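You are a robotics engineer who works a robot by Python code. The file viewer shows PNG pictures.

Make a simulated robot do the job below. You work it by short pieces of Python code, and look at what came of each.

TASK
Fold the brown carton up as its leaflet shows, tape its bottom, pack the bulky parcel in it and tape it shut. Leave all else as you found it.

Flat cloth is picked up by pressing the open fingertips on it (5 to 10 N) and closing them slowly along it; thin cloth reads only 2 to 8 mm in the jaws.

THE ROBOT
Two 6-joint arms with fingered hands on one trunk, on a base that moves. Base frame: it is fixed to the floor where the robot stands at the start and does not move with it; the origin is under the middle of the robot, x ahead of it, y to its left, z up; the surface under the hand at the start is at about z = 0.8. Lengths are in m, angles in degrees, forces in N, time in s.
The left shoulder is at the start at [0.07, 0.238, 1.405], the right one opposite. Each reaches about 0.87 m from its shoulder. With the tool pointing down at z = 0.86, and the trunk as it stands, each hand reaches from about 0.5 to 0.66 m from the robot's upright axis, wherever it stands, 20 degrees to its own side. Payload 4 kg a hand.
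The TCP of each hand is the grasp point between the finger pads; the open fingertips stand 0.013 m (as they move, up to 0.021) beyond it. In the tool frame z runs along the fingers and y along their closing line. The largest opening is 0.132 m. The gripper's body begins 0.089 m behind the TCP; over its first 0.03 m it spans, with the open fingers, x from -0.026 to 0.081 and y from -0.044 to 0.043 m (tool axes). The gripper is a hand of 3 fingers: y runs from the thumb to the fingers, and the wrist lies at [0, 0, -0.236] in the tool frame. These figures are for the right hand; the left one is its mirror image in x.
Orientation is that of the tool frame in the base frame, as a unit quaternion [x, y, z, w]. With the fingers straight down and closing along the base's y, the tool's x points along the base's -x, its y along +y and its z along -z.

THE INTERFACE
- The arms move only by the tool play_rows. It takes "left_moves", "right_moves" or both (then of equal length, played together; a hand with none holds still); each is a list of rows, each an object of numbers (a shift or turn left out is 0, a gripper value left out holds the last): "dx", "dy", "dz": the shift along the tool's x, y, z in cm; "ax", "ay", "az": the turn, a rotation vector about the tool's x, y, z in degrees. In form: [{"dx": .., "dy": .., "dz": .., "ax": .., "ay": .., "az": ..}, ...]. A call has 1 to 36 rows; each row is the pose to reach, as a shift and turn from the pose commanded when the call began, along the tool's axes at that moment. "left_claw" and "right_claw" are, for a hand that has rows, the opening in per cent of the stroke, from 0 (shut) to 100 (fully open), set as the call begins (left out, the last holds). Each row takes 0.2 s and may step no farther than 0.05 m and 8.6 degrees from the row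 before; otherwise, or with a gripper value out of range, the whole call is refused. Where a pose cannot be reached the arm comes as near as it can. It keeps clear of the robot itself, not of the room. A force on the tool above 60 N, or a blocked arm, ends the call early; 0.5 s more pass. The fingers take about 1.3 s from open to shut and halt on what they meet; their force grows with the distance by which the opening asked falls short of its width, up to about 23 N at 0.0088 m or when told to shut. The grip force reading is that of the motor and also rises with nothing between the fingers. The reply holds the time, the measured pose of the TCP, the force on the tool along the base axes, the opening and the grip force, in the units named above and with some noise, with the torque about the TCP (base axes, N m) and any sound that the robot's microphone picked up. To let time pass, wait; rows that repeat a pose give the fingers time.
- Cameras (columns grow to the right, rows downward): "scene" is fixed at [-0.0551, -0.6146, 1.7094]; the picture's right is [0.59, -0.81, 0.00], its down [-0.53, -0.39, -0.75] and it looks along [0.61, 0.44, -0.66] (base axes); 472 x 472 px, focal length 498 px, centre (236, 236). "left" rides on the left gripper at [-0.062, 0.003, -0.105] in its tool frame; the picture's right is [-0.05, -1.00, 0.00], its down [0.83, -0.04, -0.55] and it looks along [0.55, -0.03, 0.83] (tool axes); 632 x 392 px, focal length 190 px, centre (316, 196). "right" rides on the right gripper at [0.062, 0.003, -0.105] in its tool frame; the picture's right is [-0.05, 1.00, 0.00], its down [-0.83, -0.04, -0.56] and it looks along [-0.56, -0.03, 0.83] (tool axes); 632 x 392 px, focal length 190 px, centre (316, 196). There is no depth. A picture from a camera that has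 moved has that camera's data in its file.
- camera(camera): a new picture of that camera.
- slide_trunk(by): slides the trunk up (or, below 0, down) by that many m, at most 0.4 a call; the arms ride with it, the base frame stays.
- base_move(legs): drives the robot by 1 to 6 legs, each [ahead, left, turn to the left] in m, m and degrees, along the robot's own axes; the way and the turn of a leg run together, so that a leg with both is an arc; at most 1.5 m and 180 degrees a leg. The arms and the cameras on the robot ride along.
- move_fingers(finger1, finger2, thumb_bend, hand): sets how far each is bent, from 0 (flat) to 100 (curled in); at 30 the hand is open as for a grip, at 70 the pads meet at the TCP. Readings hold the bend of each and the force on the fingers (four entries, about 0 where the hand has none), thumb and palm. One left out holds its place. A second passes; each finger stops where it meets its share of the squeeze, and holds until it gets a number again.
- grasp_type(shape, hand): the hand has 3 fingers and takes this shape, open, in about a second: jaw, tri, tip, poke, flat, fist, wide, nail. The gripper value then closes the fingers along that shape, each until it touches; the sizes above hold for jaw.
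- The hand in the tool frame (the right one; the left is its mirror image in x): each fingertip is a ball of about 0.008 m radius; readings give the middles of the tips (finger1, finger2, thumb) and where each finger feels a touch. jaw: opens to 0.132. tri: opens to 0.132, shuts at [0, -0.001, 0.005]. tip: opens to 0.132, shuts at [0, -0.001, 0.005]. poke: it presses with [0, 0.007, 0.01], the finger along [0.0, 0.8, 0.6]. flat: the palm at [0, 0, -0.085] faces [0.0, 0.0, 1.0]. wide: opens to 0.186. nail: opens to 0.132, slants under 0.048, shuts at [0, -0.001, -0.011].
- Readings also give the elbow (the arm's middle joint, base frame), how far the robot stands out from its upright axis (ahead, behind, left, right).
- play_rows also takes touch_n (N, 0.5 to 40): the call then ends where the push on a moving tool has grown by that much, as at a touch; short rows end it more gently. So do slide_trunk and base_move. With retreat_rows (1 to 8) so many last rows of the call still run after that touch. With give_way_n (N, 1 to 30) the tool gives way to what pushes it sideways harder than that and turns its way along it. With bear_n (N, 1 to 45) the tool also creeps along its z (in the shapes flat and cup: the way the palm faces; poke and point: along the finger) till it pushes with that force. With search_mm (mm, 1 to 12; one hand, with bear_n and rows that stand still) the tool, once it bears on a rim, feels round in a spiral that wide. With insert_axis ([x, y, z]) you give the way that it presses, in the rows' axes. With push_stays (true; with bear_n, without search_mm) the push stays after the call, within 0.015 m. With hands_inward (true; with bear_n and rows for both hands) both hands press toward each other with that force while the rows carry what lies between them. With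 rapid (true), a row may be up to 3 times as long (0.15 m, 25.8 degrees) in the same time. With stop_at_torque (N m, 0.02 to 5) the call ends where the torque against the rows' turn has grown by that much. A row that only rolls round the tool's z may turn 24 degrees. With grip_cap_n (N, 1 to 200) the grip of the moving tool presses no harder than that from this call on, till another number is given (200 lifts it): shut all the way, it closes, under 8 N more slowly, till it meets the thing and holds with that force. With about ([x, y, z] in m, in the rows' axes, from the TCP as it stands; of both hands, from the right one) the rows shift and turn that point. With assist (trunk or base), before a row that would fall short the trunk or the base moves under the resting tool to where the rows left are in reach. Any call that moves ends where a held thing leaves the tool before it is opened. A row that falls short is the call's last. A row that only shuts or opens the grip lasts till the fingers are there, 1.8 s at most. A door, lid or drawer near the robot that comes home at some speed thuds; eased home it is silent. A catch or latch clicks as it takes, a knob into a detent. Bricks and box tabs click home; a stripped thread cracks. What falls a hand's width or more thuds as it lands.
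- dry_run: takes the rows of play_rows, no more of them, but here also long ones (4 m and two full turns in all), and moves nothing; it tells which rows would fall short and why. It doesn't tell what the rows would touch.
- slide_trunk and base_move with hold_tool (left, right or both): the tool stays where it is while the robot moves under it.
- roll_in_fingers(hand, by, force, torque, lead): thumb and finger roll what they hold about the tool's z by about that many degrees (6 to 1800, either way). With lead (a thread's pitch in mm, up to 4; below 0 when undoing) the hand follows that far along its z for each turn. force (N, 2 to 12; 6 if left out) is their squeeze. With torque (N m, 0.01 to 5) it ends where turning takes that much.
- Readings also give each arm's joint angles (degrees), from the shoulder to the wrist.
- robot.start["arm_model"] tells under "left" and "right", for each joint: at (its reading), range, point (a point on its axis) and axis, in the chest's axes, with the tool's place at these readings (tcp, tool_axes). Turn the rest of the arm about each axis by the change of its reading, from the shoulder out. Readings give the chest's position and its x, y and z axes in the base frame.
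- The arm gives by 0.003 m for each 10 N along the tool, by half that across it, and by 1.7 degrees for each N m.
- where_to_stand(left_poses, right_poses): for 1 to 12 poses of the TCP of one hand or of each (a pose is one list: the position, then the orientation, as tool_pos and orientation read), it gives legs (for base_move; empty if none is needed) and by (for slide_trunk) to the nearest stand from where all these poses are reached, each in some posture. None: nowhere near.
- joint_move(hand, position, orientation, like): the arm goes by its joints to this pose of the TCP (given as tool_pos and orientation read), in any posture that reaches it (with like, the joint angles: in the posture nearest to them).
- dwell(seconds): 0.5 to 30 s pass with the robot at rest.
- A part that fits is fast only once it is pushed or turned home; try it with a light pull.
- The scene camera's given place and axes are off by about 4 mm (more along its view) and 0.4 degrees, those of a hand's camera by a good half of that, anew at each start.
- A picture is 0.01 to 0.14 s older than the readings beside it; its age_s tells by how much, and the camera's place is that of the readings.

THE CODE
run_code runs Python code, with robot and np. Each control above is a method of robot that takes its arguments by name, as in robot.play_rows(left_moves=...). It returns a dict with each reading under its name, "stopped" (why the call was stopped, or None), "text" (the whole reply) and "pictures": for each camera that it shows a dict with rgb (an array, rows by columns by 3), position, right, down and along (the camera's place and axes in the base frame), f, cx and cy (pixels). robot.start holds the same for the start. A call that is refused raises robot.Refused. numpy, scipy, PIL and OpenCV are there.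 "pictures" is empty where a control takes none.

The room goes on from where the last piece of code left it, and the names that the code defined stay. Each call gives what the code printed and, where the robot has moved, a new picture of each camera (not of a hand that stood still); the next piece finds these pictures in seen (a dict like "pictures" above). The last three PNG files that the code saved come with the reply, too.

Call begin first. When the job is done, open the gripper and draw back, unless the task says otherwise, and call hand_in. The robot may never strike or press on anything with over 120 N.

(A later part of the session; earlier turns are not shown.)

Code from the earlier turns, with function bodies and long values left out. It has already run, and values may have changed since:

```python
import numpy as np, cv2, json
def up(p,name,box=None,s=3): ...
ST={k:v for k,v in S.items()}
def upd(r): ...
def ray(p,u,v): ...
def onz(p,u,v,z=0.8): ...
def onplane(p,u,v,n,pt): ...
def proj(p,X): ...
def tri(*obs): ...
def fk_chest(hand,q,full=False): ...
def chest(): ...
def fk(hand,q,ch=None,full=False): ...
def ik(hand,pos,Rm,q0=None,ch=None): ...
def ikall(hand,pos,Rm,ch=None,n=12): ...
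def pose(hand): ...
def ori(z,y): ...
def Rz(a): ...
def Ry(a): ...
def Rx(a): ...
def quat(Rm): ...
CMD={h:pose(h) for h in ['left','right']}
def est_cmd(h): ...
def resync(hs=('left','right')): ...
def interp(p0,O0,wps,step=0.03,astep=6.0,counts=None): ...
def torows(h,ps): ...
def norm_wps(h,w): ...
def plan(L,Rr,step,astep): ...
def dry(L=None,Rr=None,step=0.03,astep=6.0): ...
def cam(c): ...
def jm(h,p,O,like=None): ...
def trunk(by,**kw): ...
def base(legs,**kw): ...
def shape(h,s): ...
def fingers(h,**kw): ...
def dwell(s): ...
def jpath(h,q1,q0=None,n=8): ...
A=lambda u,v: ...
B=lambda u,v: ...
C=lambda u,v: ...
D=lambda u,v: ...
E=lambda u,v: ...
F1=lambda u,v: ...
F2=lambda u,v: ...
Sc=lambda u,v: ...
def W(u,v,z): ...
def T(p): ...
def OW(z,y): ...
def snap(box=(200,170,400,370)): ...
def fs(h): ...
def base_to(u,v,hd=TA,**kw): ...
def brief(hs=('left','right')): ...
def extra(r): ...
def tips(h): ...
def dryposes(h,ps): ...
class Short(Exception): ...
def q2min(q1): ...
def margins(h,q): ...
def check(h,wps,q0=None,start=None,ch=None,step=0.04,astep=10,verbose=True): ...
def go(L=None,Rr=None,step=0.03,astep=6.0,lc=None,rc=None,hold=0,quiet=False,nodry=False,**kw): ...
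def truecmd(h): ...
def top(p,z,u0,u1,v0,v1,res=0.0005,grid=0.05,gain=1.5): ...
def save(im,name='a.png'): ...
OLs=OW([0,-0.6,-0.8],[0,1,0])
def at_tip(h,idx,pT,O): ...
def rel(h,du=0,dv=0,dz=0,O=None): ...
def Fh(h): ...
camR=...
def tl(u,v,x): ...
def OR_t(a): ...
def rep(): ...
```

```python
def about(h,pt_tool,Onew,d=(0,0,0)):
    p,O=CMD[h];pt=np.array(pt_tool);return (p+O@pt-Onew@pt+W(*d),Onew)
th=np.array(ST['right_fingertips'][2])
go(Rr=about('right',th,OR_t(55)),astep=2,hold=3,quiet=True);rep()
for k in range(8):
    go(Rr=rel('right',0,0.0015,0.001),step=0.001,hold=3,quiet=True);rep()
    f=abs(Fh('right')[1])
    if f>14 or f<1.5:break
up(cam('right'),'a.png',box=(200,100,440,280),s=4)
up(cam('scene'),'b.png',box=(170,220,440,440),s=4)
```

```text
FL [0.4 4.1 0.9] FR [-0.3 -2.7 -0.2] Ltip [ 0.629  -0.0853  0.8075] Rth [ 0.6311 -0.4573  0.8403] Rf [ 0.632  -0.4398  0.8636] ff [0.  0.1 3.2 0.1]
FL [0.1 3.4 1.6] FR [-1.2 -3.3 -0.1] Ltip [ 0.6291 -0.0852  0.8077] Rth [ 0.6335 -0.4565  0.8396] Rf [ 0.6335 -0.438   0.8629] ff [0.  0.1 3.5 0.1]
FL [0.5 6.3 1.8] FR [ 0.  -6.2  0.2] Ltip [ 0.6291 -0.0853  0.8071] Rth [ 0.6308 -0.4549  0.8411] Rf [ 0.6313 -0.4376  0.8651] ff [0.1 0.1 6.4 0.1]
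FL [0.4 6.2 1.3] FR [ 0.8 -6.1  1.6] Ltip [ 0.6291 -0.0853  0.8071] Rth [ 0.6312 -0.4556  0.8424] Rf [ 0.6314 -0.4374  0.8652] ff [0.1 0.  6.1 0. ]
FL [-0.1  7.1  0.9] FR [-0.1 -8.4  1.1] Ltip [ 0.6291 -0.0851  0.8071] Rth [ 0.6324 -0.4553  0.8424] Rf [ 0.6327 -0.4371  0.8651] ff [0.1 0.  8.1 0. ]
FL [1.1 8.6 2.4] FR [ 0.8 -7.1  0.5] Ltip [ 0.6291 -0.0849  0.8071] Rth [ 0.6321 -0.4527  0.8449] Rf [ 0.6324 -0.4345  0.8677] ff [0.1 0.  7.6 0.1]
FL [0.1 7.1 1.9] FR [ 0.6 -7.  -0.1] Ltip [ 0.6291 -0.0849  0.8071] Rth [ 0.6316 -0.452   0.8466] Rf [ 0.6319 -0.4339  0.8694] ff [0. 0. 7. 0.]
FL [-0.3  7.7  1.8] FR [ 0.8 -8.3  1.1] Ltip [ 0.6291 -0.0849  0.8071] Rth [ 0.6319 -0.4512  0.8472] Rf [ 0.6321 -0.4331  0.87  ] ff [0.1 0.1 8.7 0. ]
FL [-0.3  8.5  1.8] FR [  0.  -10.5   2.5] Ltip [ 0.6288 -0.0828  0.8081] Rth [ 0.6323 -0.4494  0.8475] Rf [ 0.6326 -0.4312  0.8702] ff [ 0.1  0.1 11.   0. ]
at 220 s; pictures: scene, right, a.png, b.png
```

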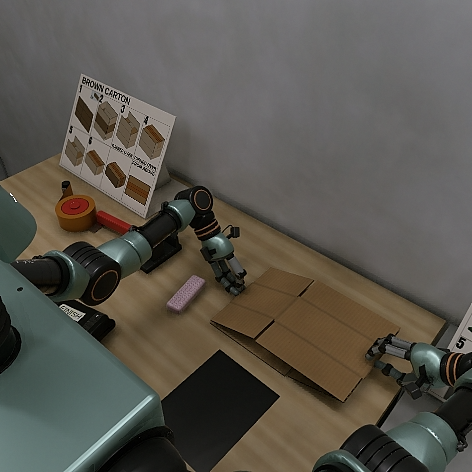

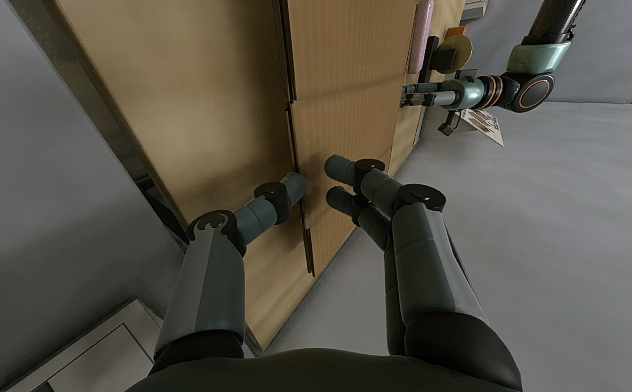

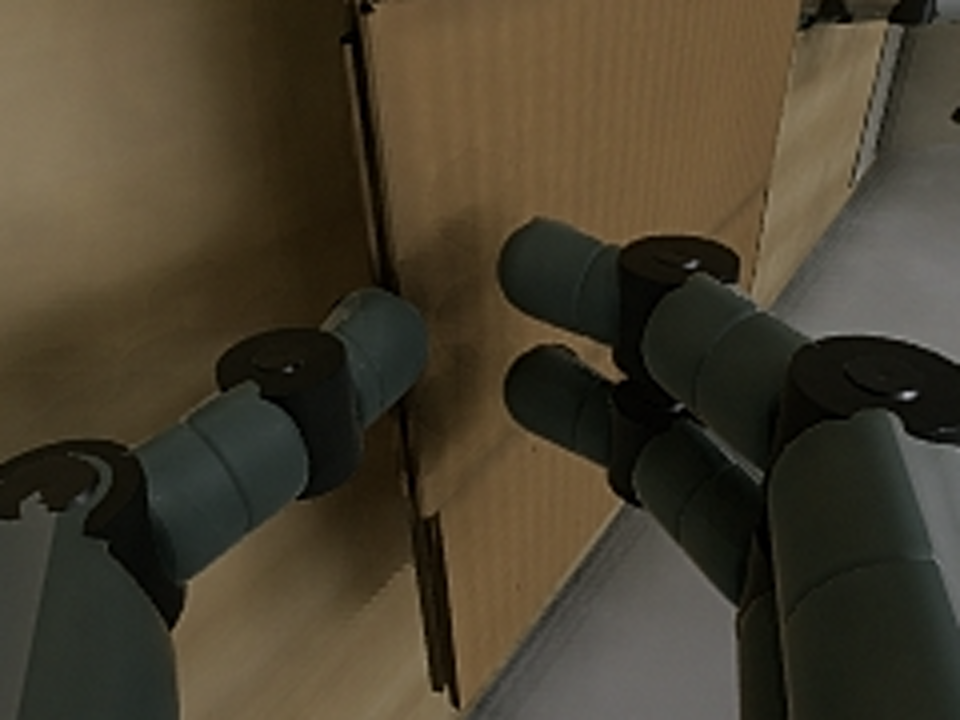

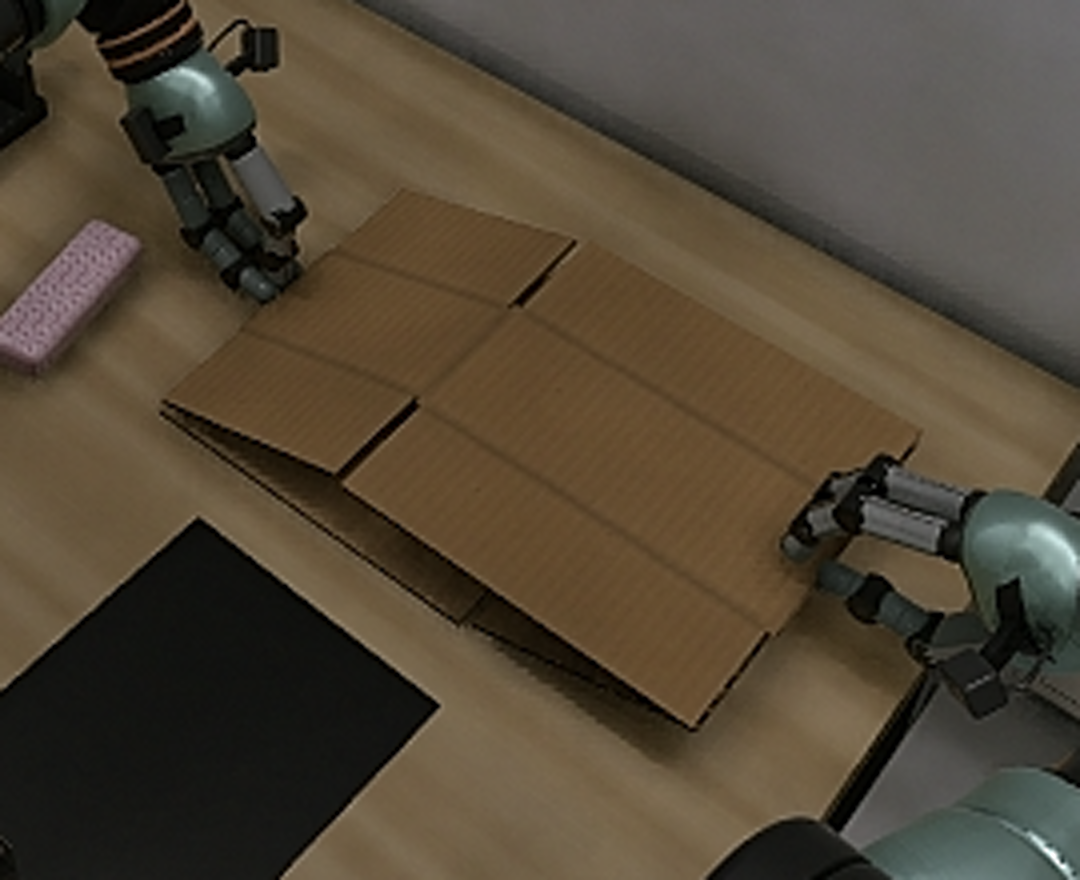

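```python
Wd=0.139
th=np.array(ST['right_fingertips'][2])
p,O=CMD['right'];ball0=T(p+O@th);print(ball0)
t0=np.radians(17)
def ballat(deg,lift=0.004): 
    t=np.radians(deg);return ball0+np.array([0,Wd*(np.cos(t0)-np.cos(t)),Wd*(np.sin(t)-np.sin(t0))+lift])
def toarc(deg,tilt,lift=0.004):
    O=OR_t(tilt);go(Rr=(W(*ballat(deg,lift))-O@th,O),step=0.003,hold=3,quiet=True);print(deg,end=' ');rep()
for d in (21,26,32,38,44,50):
    toarc(d,55-(d-17)*0.25)
    f=np.linalg.norm(Fh('right'))
    if f>16 or f<1.5:break
up(cam('right'),'a.png',box=(200,100,440,280),s=4)
up(cam('scene'),'b.png',box=(170,200,440,420),s=4)
```

```text
[ 0.6315 -0.4423  0.8477]
21 FL [-0.7  9.4  2.2] FR [ 0.7 -8.9  1.5] Ltip [ 0.6289 -0.0824  0.8081] Rth [ 0.6335 -0.4453  0.8609] Rf [ 0.6337 -0.4267  0.8833] ff [0.  0.  8.6 0. ]
26 FL [-1.1  7.4  1. ] FR [ 0.2 -6.7  1.2] Ltip [ 0.6289 -0.0828  0.808 ] Rth [ 0.632  -0.4394  0.8736] Rf [ 0.6321 -0.4204  0.8957] ff [0.  0.  6.8 0.1]
32 FL [0.2 8.  1.7] FR [ 0.5 -7.   2. ] Ltip [ 0.6289 -0.083   0.808 ] Rth [ 0.6321 -0.4331  0.8867] Rf [ 0.6322 -0.4136  0.9084] ff [0.  0.  7.2 0. ]
38 FL [0.5 6.9 1.3] FR [ 0.  -7.2  3.6] Ltip [ 0.629  -0.0833  0.808 ] Rth [ 0.6328 -0.4234  0.9003] Rf [ 0.6329 -0.4033  0.9214] ff [0.  0.  8.3 0. ]
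44 FL [0.9 7.6 1.6] FR [ 0.5 -5.3  2.8] Ltip [ 0.629  -0.0832  0.8079] Rth [ 0.6316 -0.4137  0.9095] Rf [ 0.6316 -0.393   0.93  ] ff [0.1 0.  9.2 0. ]
50 FL [1.5 6.7 0.5] FR [ 0.2 -4.5  3. ] Ltip [ 0.6288 -0.0833  0.8066] Rth [ 0.6305 -0.4013  0.9212] Rf [ 0.6305 -0.3801  0.9412] ff [ 0.  0. 10.  0.]
at 231 s; pictures: scene, right, a.png, b.png
```

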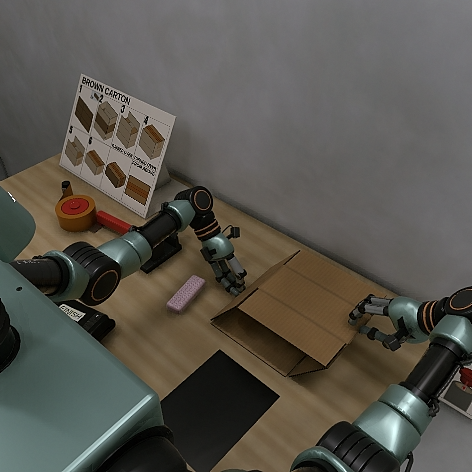

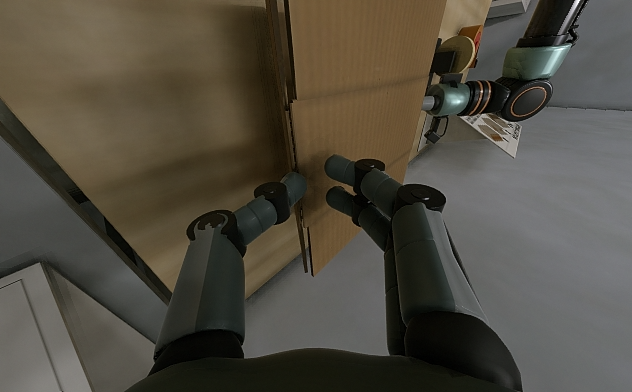

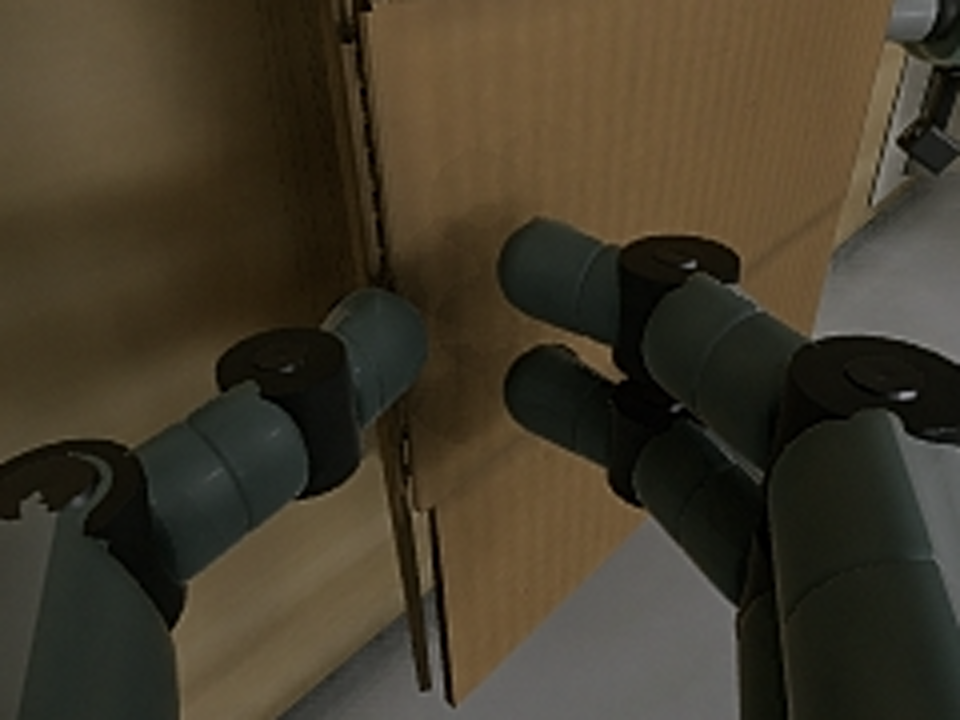

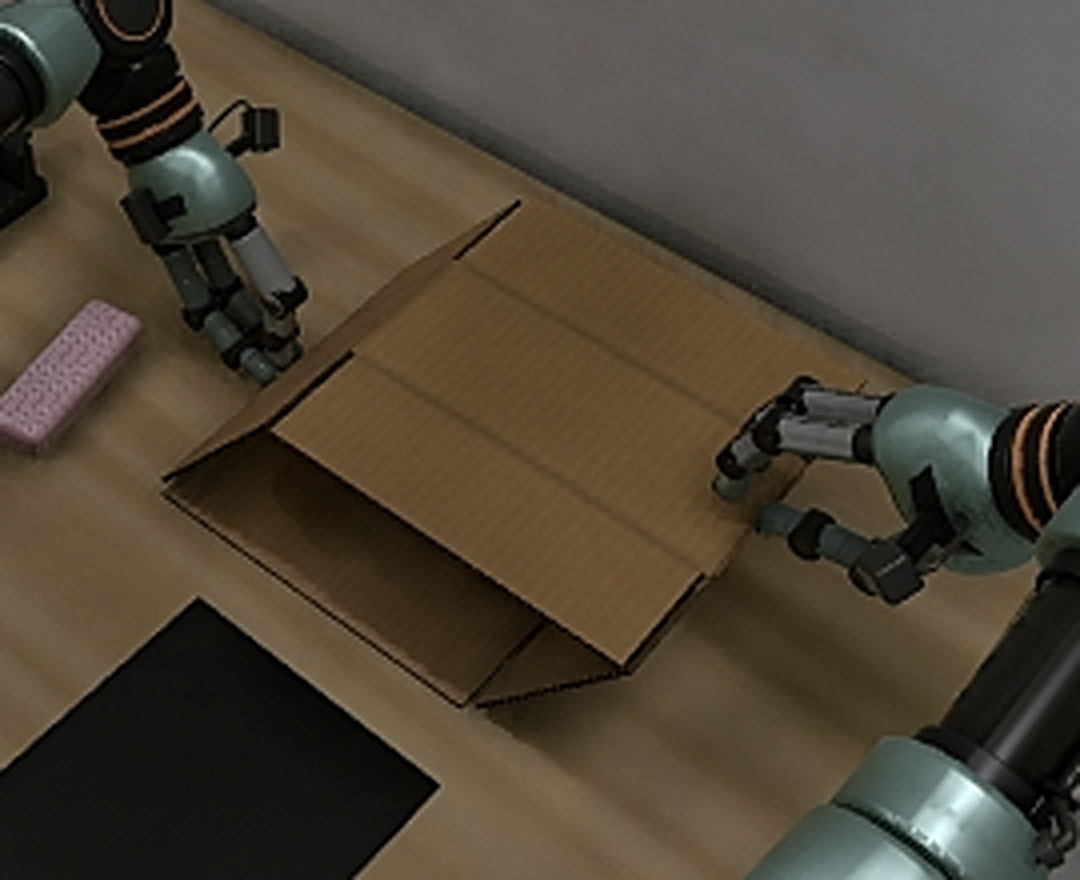

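```python
for d in (56,62,68,74,80,86):
    toarc(d,47-(d-50)*0.3,lift=0.004-(d-50)*0.00008)
    f=np.linalg.norm(Fh('right'))
    if f>16 or f<1.5:break
brief()
up(cam('right'),'a.png',box=(200,100,440,280),s=4)
up(cam('scene'),'b.png',box=(170,200,440,420),s=4)
up(cam('left'),'c.png',s=2)
```

```text
56 FL [0.7 6.3 0.4] FR [ 0.6 -5.   3.9] Ltip [ 0.6287 -0.0836  0.8065] Rth [ 0.6325 -0.3885  0.9289] Rf [ 0.6328 -0.3679  0.9474] ff [0.  0.1 8.6 0.1]
62 FL [-0.8  6.6  0.6] FR [-0.9 -4.2  5.4] Ltip [ 0.6287 -0.0837  0.8065] Rth [ 0.6306 -0.3755  0.9355] Rf [ 0.6311 -0.3544  0.9554] ff [0.1 0.1 7.4 0. ]
68 FL [-0.5  4.   1.8] FR [ 0.4 -3.7  1.9] Ltip [ 0.6294 -0.084   0.8066] Rth [ 0.6316 -0.3635  0.9412] Rf [ 0.6316 -0.3404  0.9603] ff [0.1 0.1 5.2 0. ]
74 FL [ 0.3  0.2 -0.6] FR [-0.3 -1.4  3.1] Ltip [ 0.6284 -0.0853  0.808 ] Rth [ 0.6312 -0.3516  0.9456] Rf [ 0.6315 -0.3277  0.963 ] ff [0.1 0.  4.2 0.1]
80 FL [-0.9  3.6  1.4] FR [-0.2 -4.   3.3] Ltip [ 0.6292 -0.0831  0.8077] Rth [ 0.6316 -0.3357  0.9478] Rf [ 0.6312 -0.3117  0.966 ] ff [0. 0. 5. 0.]
86 FL [-0.3  3.7  0.6] FR [ 0.  -2.8  1.1] Ltip [ 0.6294 -0.0834  0.8077] Rth [ 0.6329 -0.3215  0.9477] Rf [ 0.6327 -0.297   0.9641] ff [0.1 0.  3.2 0. ]
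L T [ 0.6291 -0.0825  0.8116] z [-0.  -0.6 -0.8] y [-0.   0.8 -0.6] F [-0.3  3.7  0.6] M [-0.09  0.02  0.  ] gap 0.0 gf 23.0 q [ 43   8  46  43 -93  85]
R T [ 0.6326 -0.3118  0.96  ] z [-0.    0.59 -0.8 ] y [-0.    0.8   0.59] F [ 0.  -2.8  1.1] M [-0.07 -0.03  0.  ] gap 0.0117 gf 0.1 q [  48   -5   66   34 -108  -74]
at 244 s; pictures: scene, right, a.png, b.png, c.png
```

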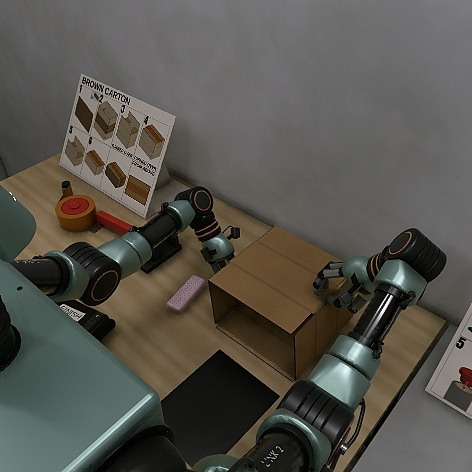

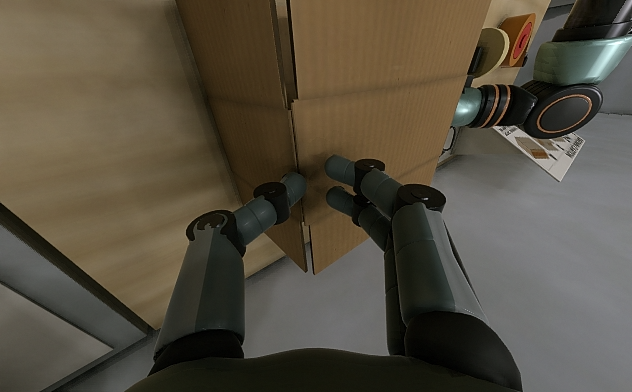

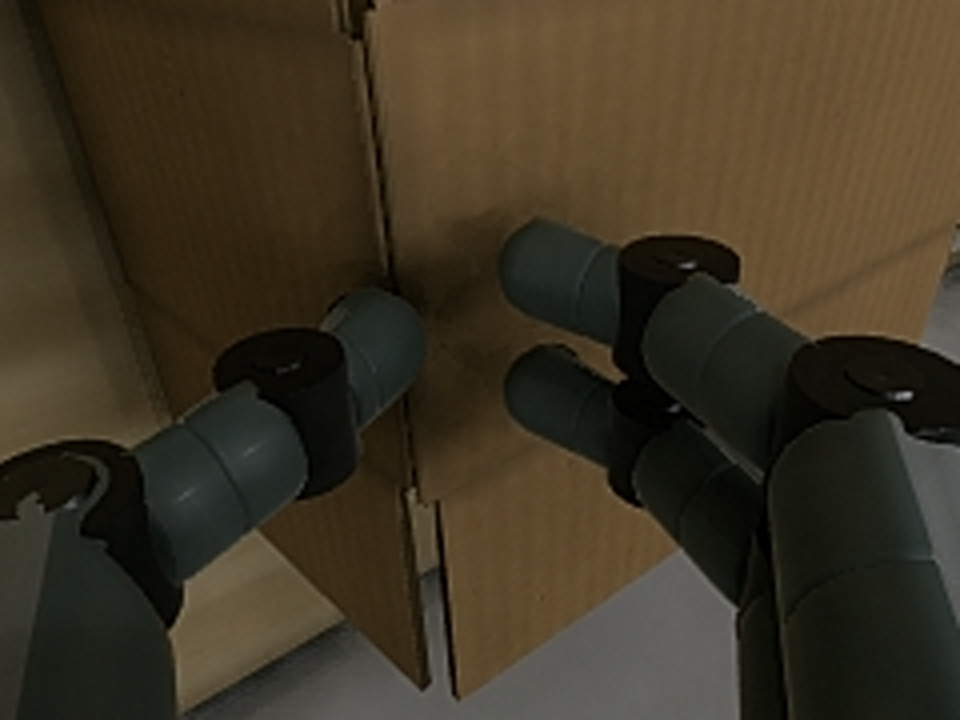

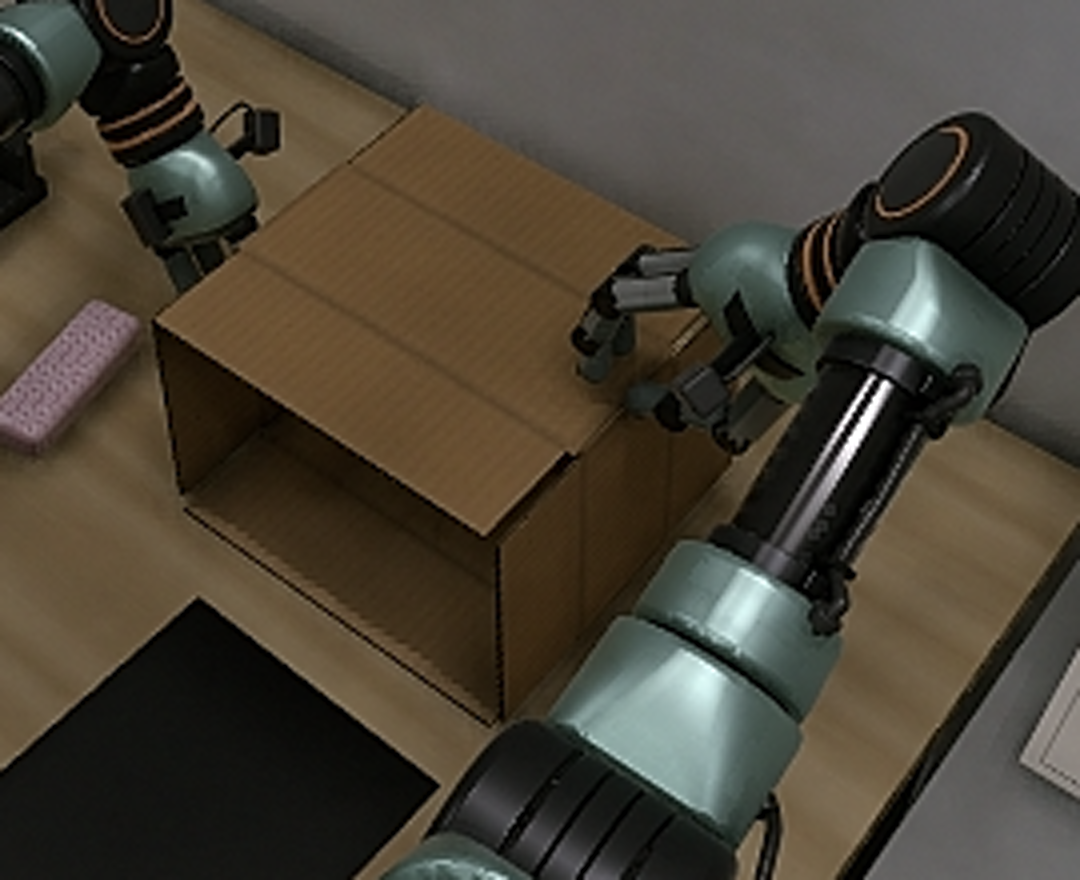

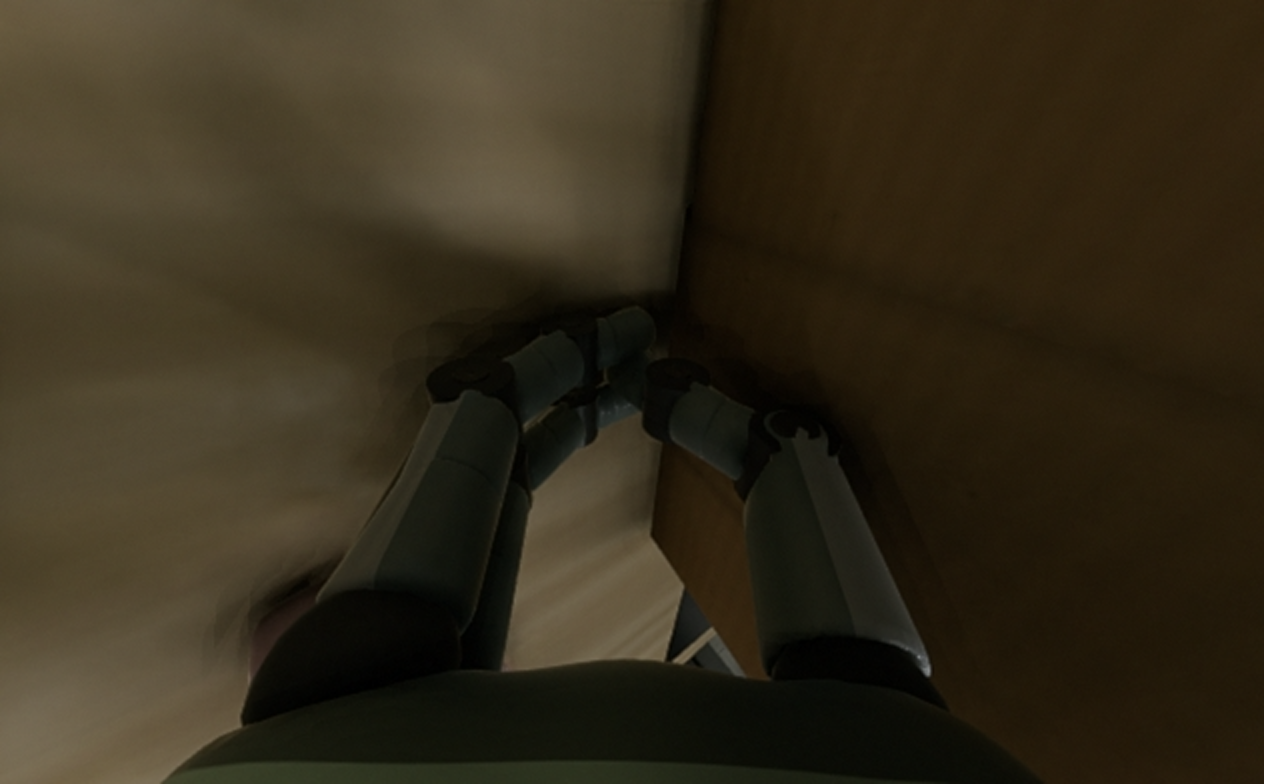

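```python
s=cam('scene')
def scp(s,u,v,box,k,uplane): return T(onplane(s,box[0]+u/k,box[1]+v/k,W(1,0,0),W(uplane,0,0)))
for n,(a,b) in dict(A=(183,505),B=(155,316),C=(492,538),D=(497,724)).items(): print(n,scp(s,a,b,(170,200),4,0.519))
for d in (82,78,74,70,66,62,58):
    toarc(d,47-(d-50)*0.3,lift=0.002)
    if ST['right_finger forces'][4]<0.5:break
up(cam('scene'),'b.png',box=(170,200,440,420),s=4)
```

```text
A [ 0.519  -0.1054  0.7957]
B [ 0.519  -0.0905  0.9423]
C [ 0.519  -0.3115  0.9398]
D [ 0.519  -0.3278  0.7979]
82 FL [ 0.1  0.5 -0.3] FR [-0.6 -1.2  1.3] Ltip [ 0.6293 -0.0863  0.8092] Rth [ 0.6324 -0.3307  0.9485] Rf [ 0.6326 -0.3067  0.9643] ff [0.1 0.  1.3 0. ]
78 FL [-0.   1.4 -0.6] FR [ 0.1 -1.4  0.3] Ltip [ 0.6294 -0.0861  0.8092] Rth [ 0.6317 -0.3411  0.9454] Rf [ 0.6323 -0.3177  0.9626] ff [0.1 0.  0.5 0.1]
74 FL [-0.3 -0.3  0.2] FR [ 0.2 -0.2 -0.6] Ltip [ 0.6294 -0.0862  0.8092] Rth [ 0.6312 -0.3486  0.9434] Rf [ 0.6317 -0.3256  0.9612] ff [0.  0.  0.2 0. ]
at 252 s; pictures: scene, right, b.png
```

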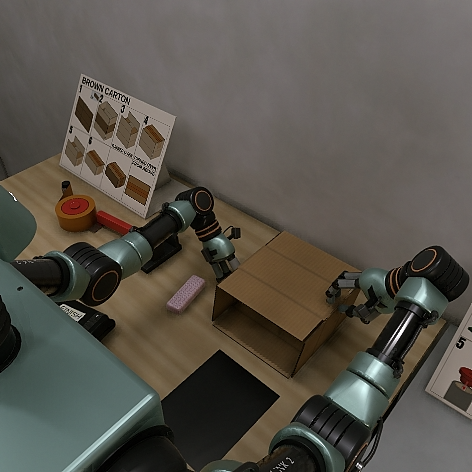

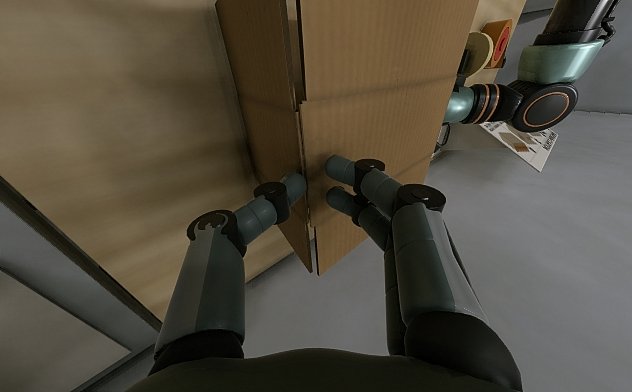

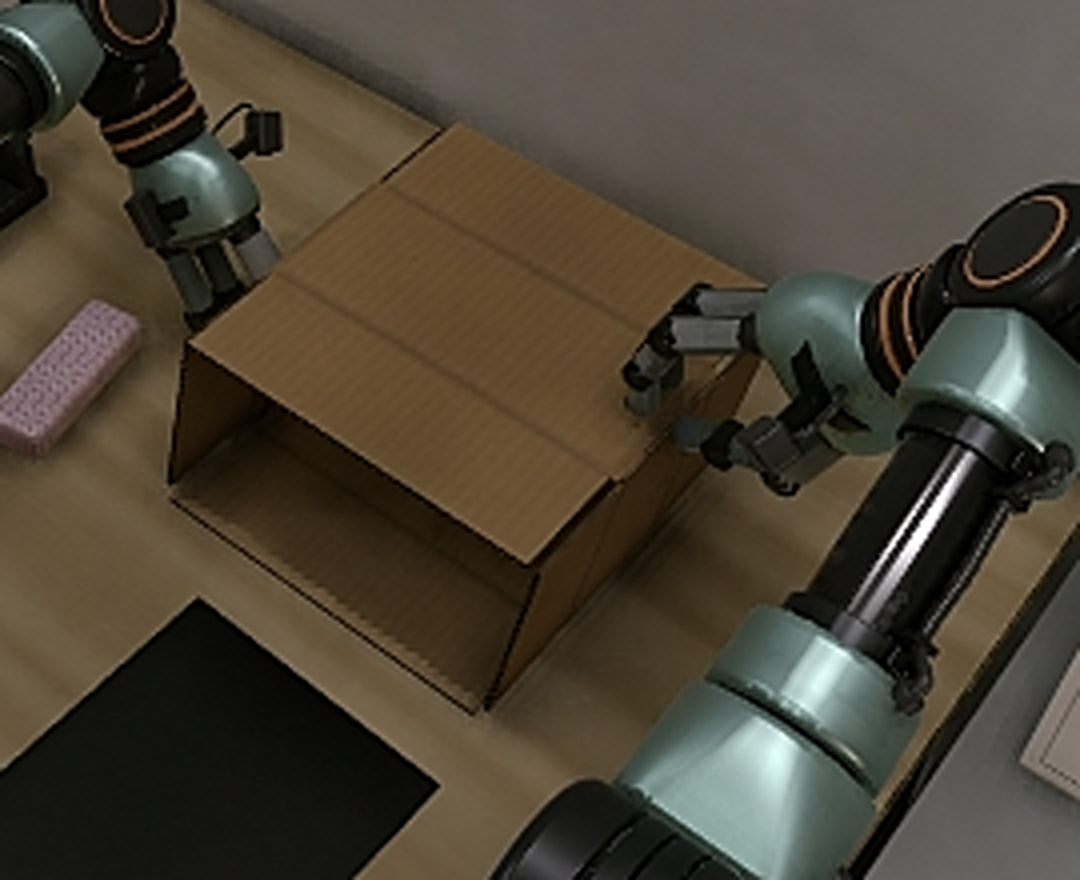

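```python
s=cam('scene')
for n,(a,b) in dict(A=(170,493),B=(190,341),C=(536,565),D=(480,712)).items(): print(n,scp(s,a,b,(170,200),4,0.519))
for d in (80,86,89,92,94):
    toarc(d,max(36,47-(d-50)*0.3),lift=0.0012-(d-80)*0.0001)
dwell(2);rep()
s=cam('scene');up(s,'b.png',box=(170,200,440,420),s=4)
```

```text
A [ 0.519  -0.0953  0.7984]
B [ 0.519  -0.1157  0.9405]
C [ 0.519  -0.3369  0.9409]
D [ 0.519  -0.3169  0.7979]
80 FL [-0.8  1.4 -0.1] FR [-0.3 -1.7  0.7] Ltip [ 0.6297 -0.0853  0.8076] Rth [ 0.6315 -0.3352  0.9469] Rf [ 0.6319 -0.3116  0.9638] ff [0.1 0.1 1.4 0. ]
86 FL [ 0.2  1.7 -0.3] FR [-0.1 -1.4  0.2] Ltip [ 0.6296 -0.0852  0.8075] Rth [ 0.6306 -0.3218  0.9476] Rf [ 0.6311 -0.2978  0.9639] ff [0.  0.1 1.8 0.1]
89 FL [-0.1  2.2 -1.4] FR [ 0.  -1.3  0.9] Ltip [ 0.6296 -0.0852  0.8075] Rth [ 0.6317 -0.3126  0.9484] Rf [ 0.6323 -0.2885  0.9646] ff [0.  0.  1.9 0.1]
92 FL [ 0.   2.2 -0.7] FR [ 0.3 -2.4  1. ] Ltip [ 0.6296 -0.0852  0.8075] Rth [ 0.631  -0.3086  0.9473] Rf [ 0.631  -0.283   0.9642] ff [0.  0.  2.2 0.1]
94 FL [-0.3  1.6 -1.2] FR [-0.4 -1.6  0.2] Ltip [ 0.6296 -0.0851  0.8075] Rth [ 0.6289 -0.3019  0.9468] Rf [ 0.6298 -0.2782  0.9633] ff [0.1 0.1 2.5 0. ]
FL [ 0.1  1.6 -0.4] FR [-0.3 -2.6  0. ] Ltip [ 0.6296 -0.0852  0.8075] Rth [ 0.6289 -0.3019  0.9468] Rf [ 0.6298 -0.2782  0.9633] ff [0.  0.  2.2 0.1]
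at 265 s; pictures: scene, right, b.png
```

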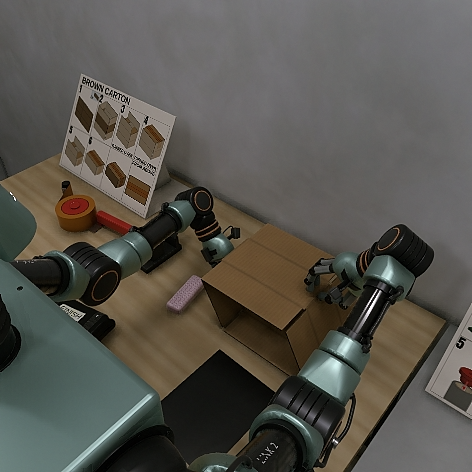

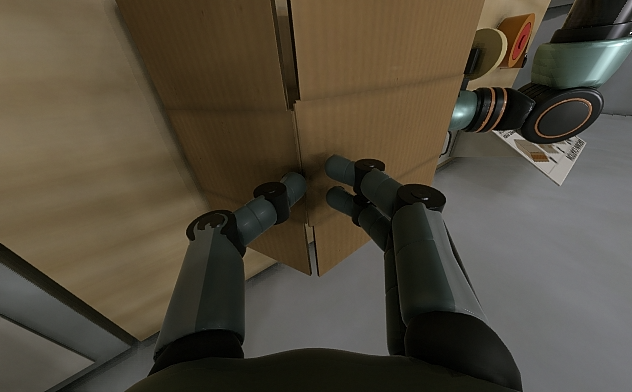

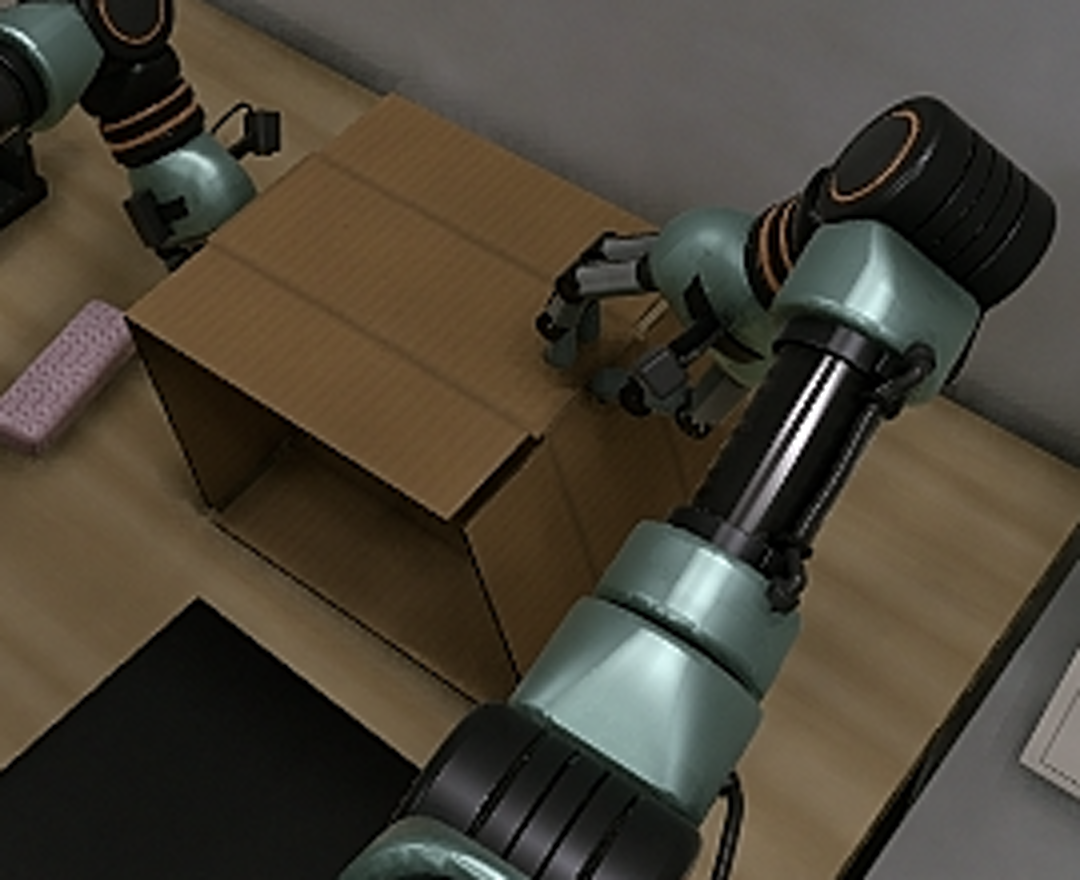

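```python
for n,(a,b) in dict(A=(210,517),B=(126,316),C=(458,524)).items(): print(n,scp(s,a,b,(170,200),4,0.519))
for d in (90,86,82,78):
    toarc(d,36,lift=0.0012)
go(Rr=rel('right',0,-0.04,0.02),L=rel('left',0,0.012,0.01))
dwell(3)
s=cam('scene');up(s,'b.png',box=(170,200,440,420),s=4)
```

```text
A [ 0.519  -0.1265  0.8022]
B [ 0.519  -0.0682  0.9272]
C [ 0.519  -0.2917  0.934 ]
90 FL [ 1.   0.7 -0.2] FR [-0.4 -1.2  0.7] Ltip [ 0.6296 -0.0857  0.8075] Rth [ 0.6302 -0.311   0.9491] Rf [ 0.6311 -0.2873  0.9656] ff [0.  0.  0.5 0. ]
86 FL [ 0.3 -0.1 -1. ] FR [0.6 0.3 3.9] Ltip [ 0.6295 -0.0855  0.8076] Rth [ 0.6312 -0.3191  0.9477] Rf [ 0.6321 -0.2957  0.9636] ff [0.  0.1 3.8 0. ]
82 FL [-0.2 -0.5  0.2] FR [1.8 1.3 7.2] Ltip [ 0.6293 -0.0854  0.8077] Rth [ 0.6304 -0.3277  0.9509] Rf [ 0.6314 -0.3042  0.9668] ff [0.1 0.  6.9 0. ]
78 FL [-0.3  0.1 -0.3] FR [-0.4  1.4 10.9] Ltip [ 0.6288 -0.0845  0.8101] Rth [ 0.6317 -0.3386  0.9516] Rf [ 0.631  -0.314   0.9664] ff [ 0.1  0.1 10.1  0. ]
L T [ 0.6281 -0.0725  0.821 ] z [-0.  -0.6 -0.8] y [-0.   0.8 -0.6] F [-0.1 -0.4 -0.3] M [-0.03 -0.01 -0.02] gap 0.0 gf 23.0 q [ 43   9  48  43 -95  86]
R T [ 0.6299 -0.3703  0.9776] z [-0.    0.59 -0.81] y [-0.    0.81  0.59] F [-0.3 -0.  -0.6] M [-0.    0.01 -0.01] gap 0.0116 gf 0.1 q [  49    2   68   41 -112  -74]
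at 278 s; pictures: scene, right, left, b.png
```

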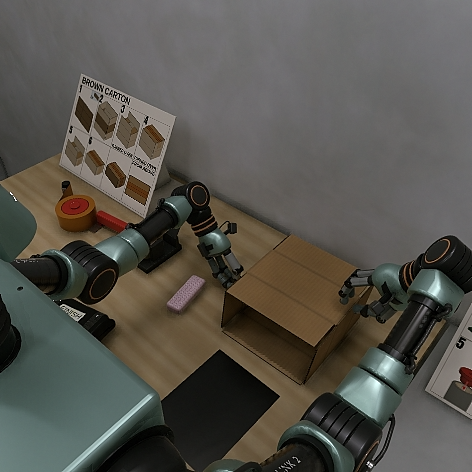

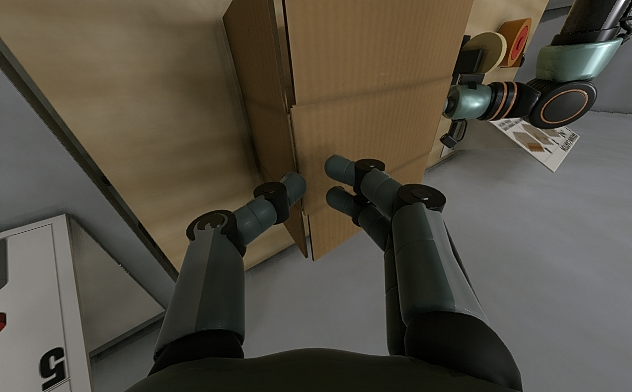

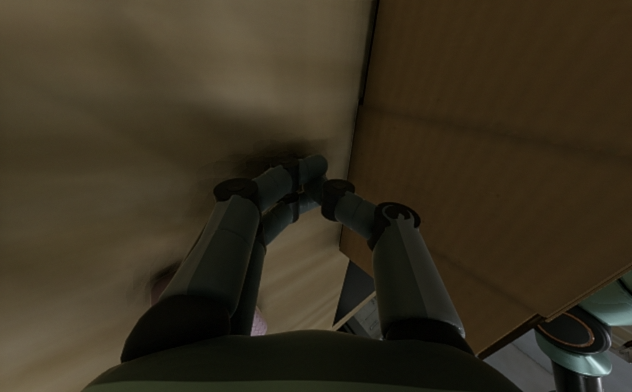

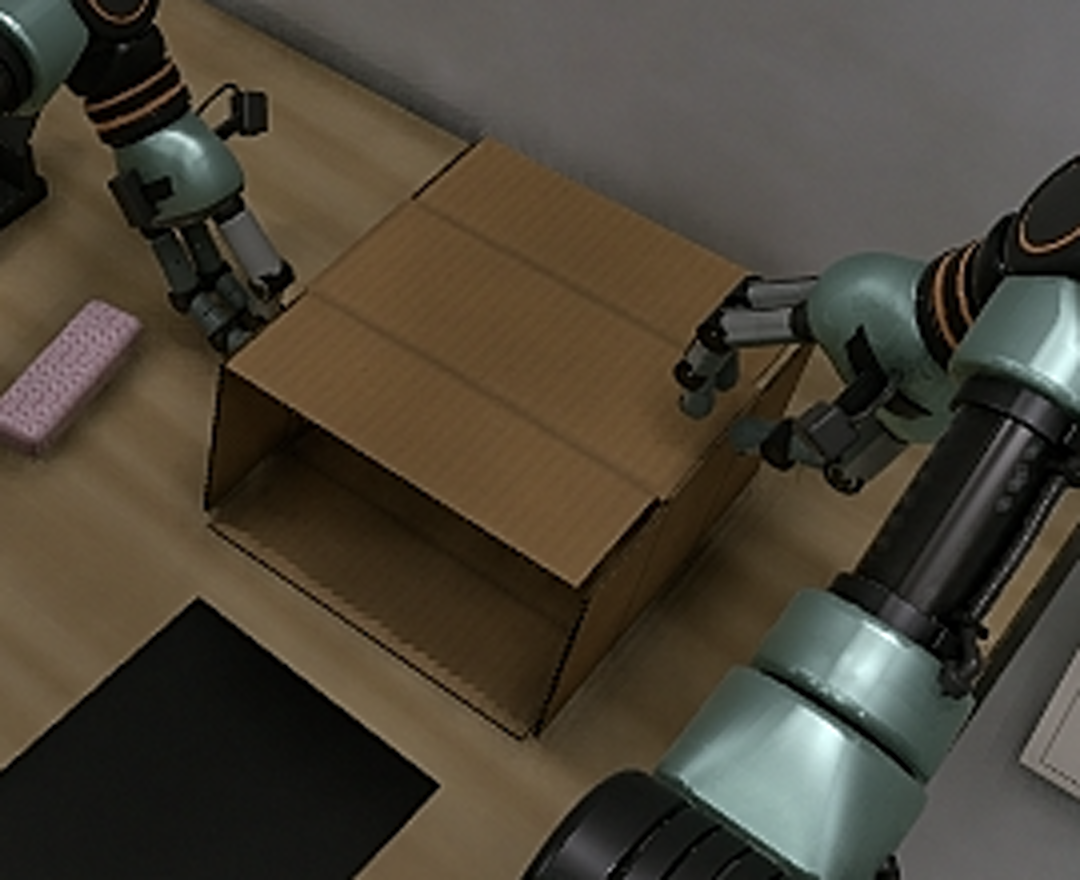

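```python
for n,(a,b) in dict(A=(208,520),B=(226,364),C=(582,588),D=(531,740)).items(): print(n,scp(s,a,b,(170,200),4,0.519))
dwell(15)
s2=cam('scene');up(np.hstack([s['rgb'][270:400,200:340],s2['rgb'][270:400,200:340]]),'b.png',s=5)
```

```text
A [ 0.519  -0.1249  0.7981]
B [ 0.519  -0.1411  0.9408]
C [ 0.519  -0.3623  0.9457]
D [ 0.519  -0.3487  0.8045]
at 295 s; pictures: scene, b.png
```

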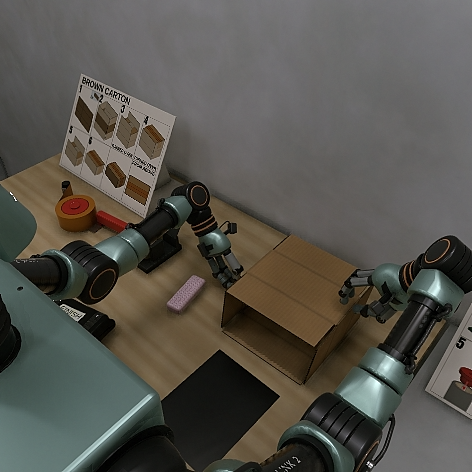

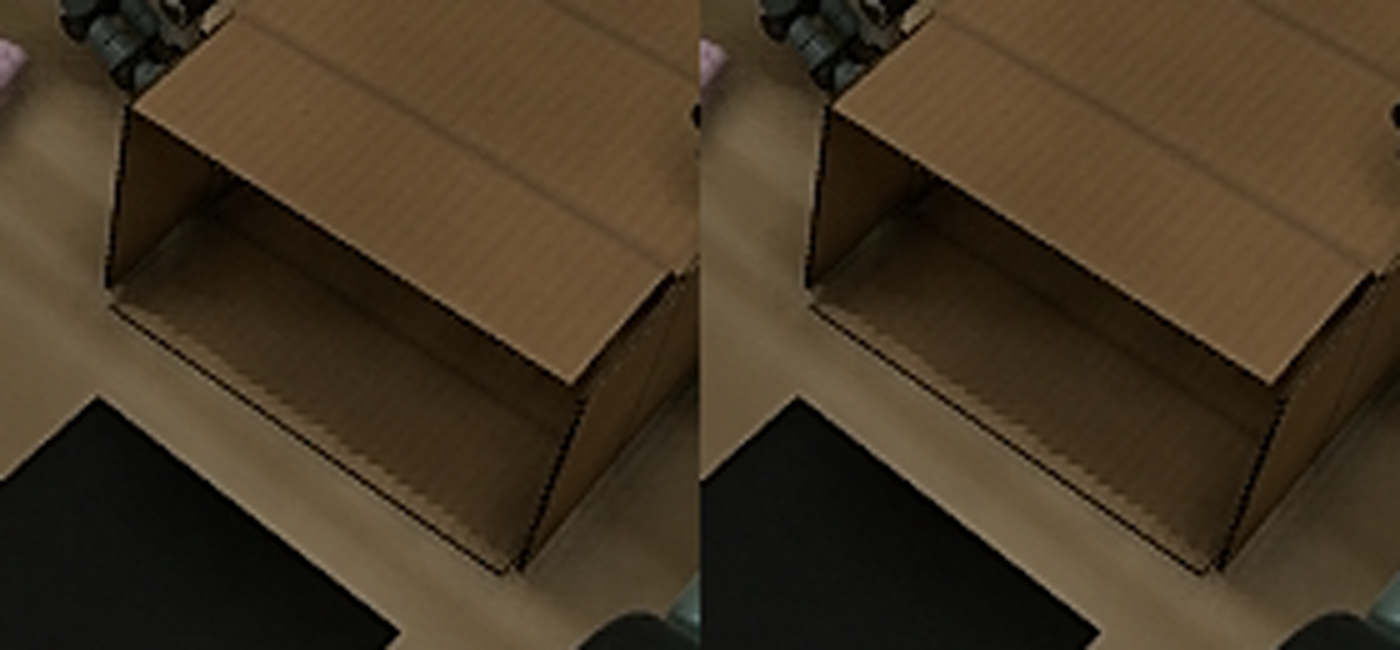

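```python
O=OR_t(45);thn=np.array(ST['right_fingertips'][2])
def thumb_to(u,v,z,O=None,**kw):
    O=CMD['right'][1] if O is None else O
    return go(Rr=(W(u,v,z)-O@thn,O),**kw)
thumb_to(0.63,-0.385,0.934,O,quiet=True)
go(L=at_tip('left',(0,1),(0.63,-0.108,0.811),OLs),step=0.005,quiet=True);rep()
for v,z in [(-0.362,0.934),(-0.348,0.934),(-0.335,0.933),(-0.322,0.931),(-0.315,0.929)]:
    thumb_to(0.63,v,z,step=0.004,hold=3,quiet=True);rep()
s=cam('scene')
thumb_to(0.63,-0.39,0.936,step=0.01,quiet=True);dwell(1)
s2=cam('scene');up(np.hstack([s['rgb'][250:400,190:340],s2['rgb'][250:400,190:340]]),'b.png',s=5)
```

```text
FL [-0.3 -0.6  0.2] FR [ 0.2 -0.7 -0.6] Ltip [ 0.6293 -0.1074  0.8099] Rth [ 0.6306 -0.3874  0.9376] Rf [ 0.6314 -0.3656  0.9575] ff [0.  0.1 0.  0. ]
FL [ 0.   0.6 -0.1] FR [-0.7 -0.1 -0.3] Ltip [ 0.6295 -0.1067  0.8103] Rth [ 0.6309 -0.3628  0.9359] Rf [ 0.6317 -0.341   0.9558] ff [0.1 0.  0.4 0. ]
FL [ 0.3  0.7 -0.7] FR [ 0.1 -0.9 -0.3] Ltip [ 0.6296 -0.1065  0.8102] Rth [ 0.6294 -0.3511  0.9343] Rf [ 0.6302 -0.3294  0.9542] ff [0.  0.1 1.1 0.1]
FL [ 0.5  3.3 -0.6] FR [ 0.9 -2.2  0.3] Ltip [ 0.6296 -0.1062  0.8102] Rth [ 0.6299 -0.3352  0.935 ] Rf [ 0.63   -0.3146  0.9553] ff [0.1 0.  2.  0. ]
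FL [ 0.1  3.5 -1.4] FR [ 0.3 -1.8  0.8] Ltip [ 0.63   -0.1071  0.8107] Rth [ 0.63   -0.3247  0.9333] Rf [ 0.6299 -0.3036  0.9538] ff [0.1 0.  2.5 0. ]
FL [ 0.   2.1 -1.8] FR [-0.8 -2.4  0.5] Ltip [ 0.63   -0.1071  0.8107] Rth [ 0.6312 -0.3168  0.9315] Rf [ 0.6311 -0.2957  0.952 ] ff [0.  0.1 2.5 0. ]
at 312 s; pictures: scene, right, left, b.png
```

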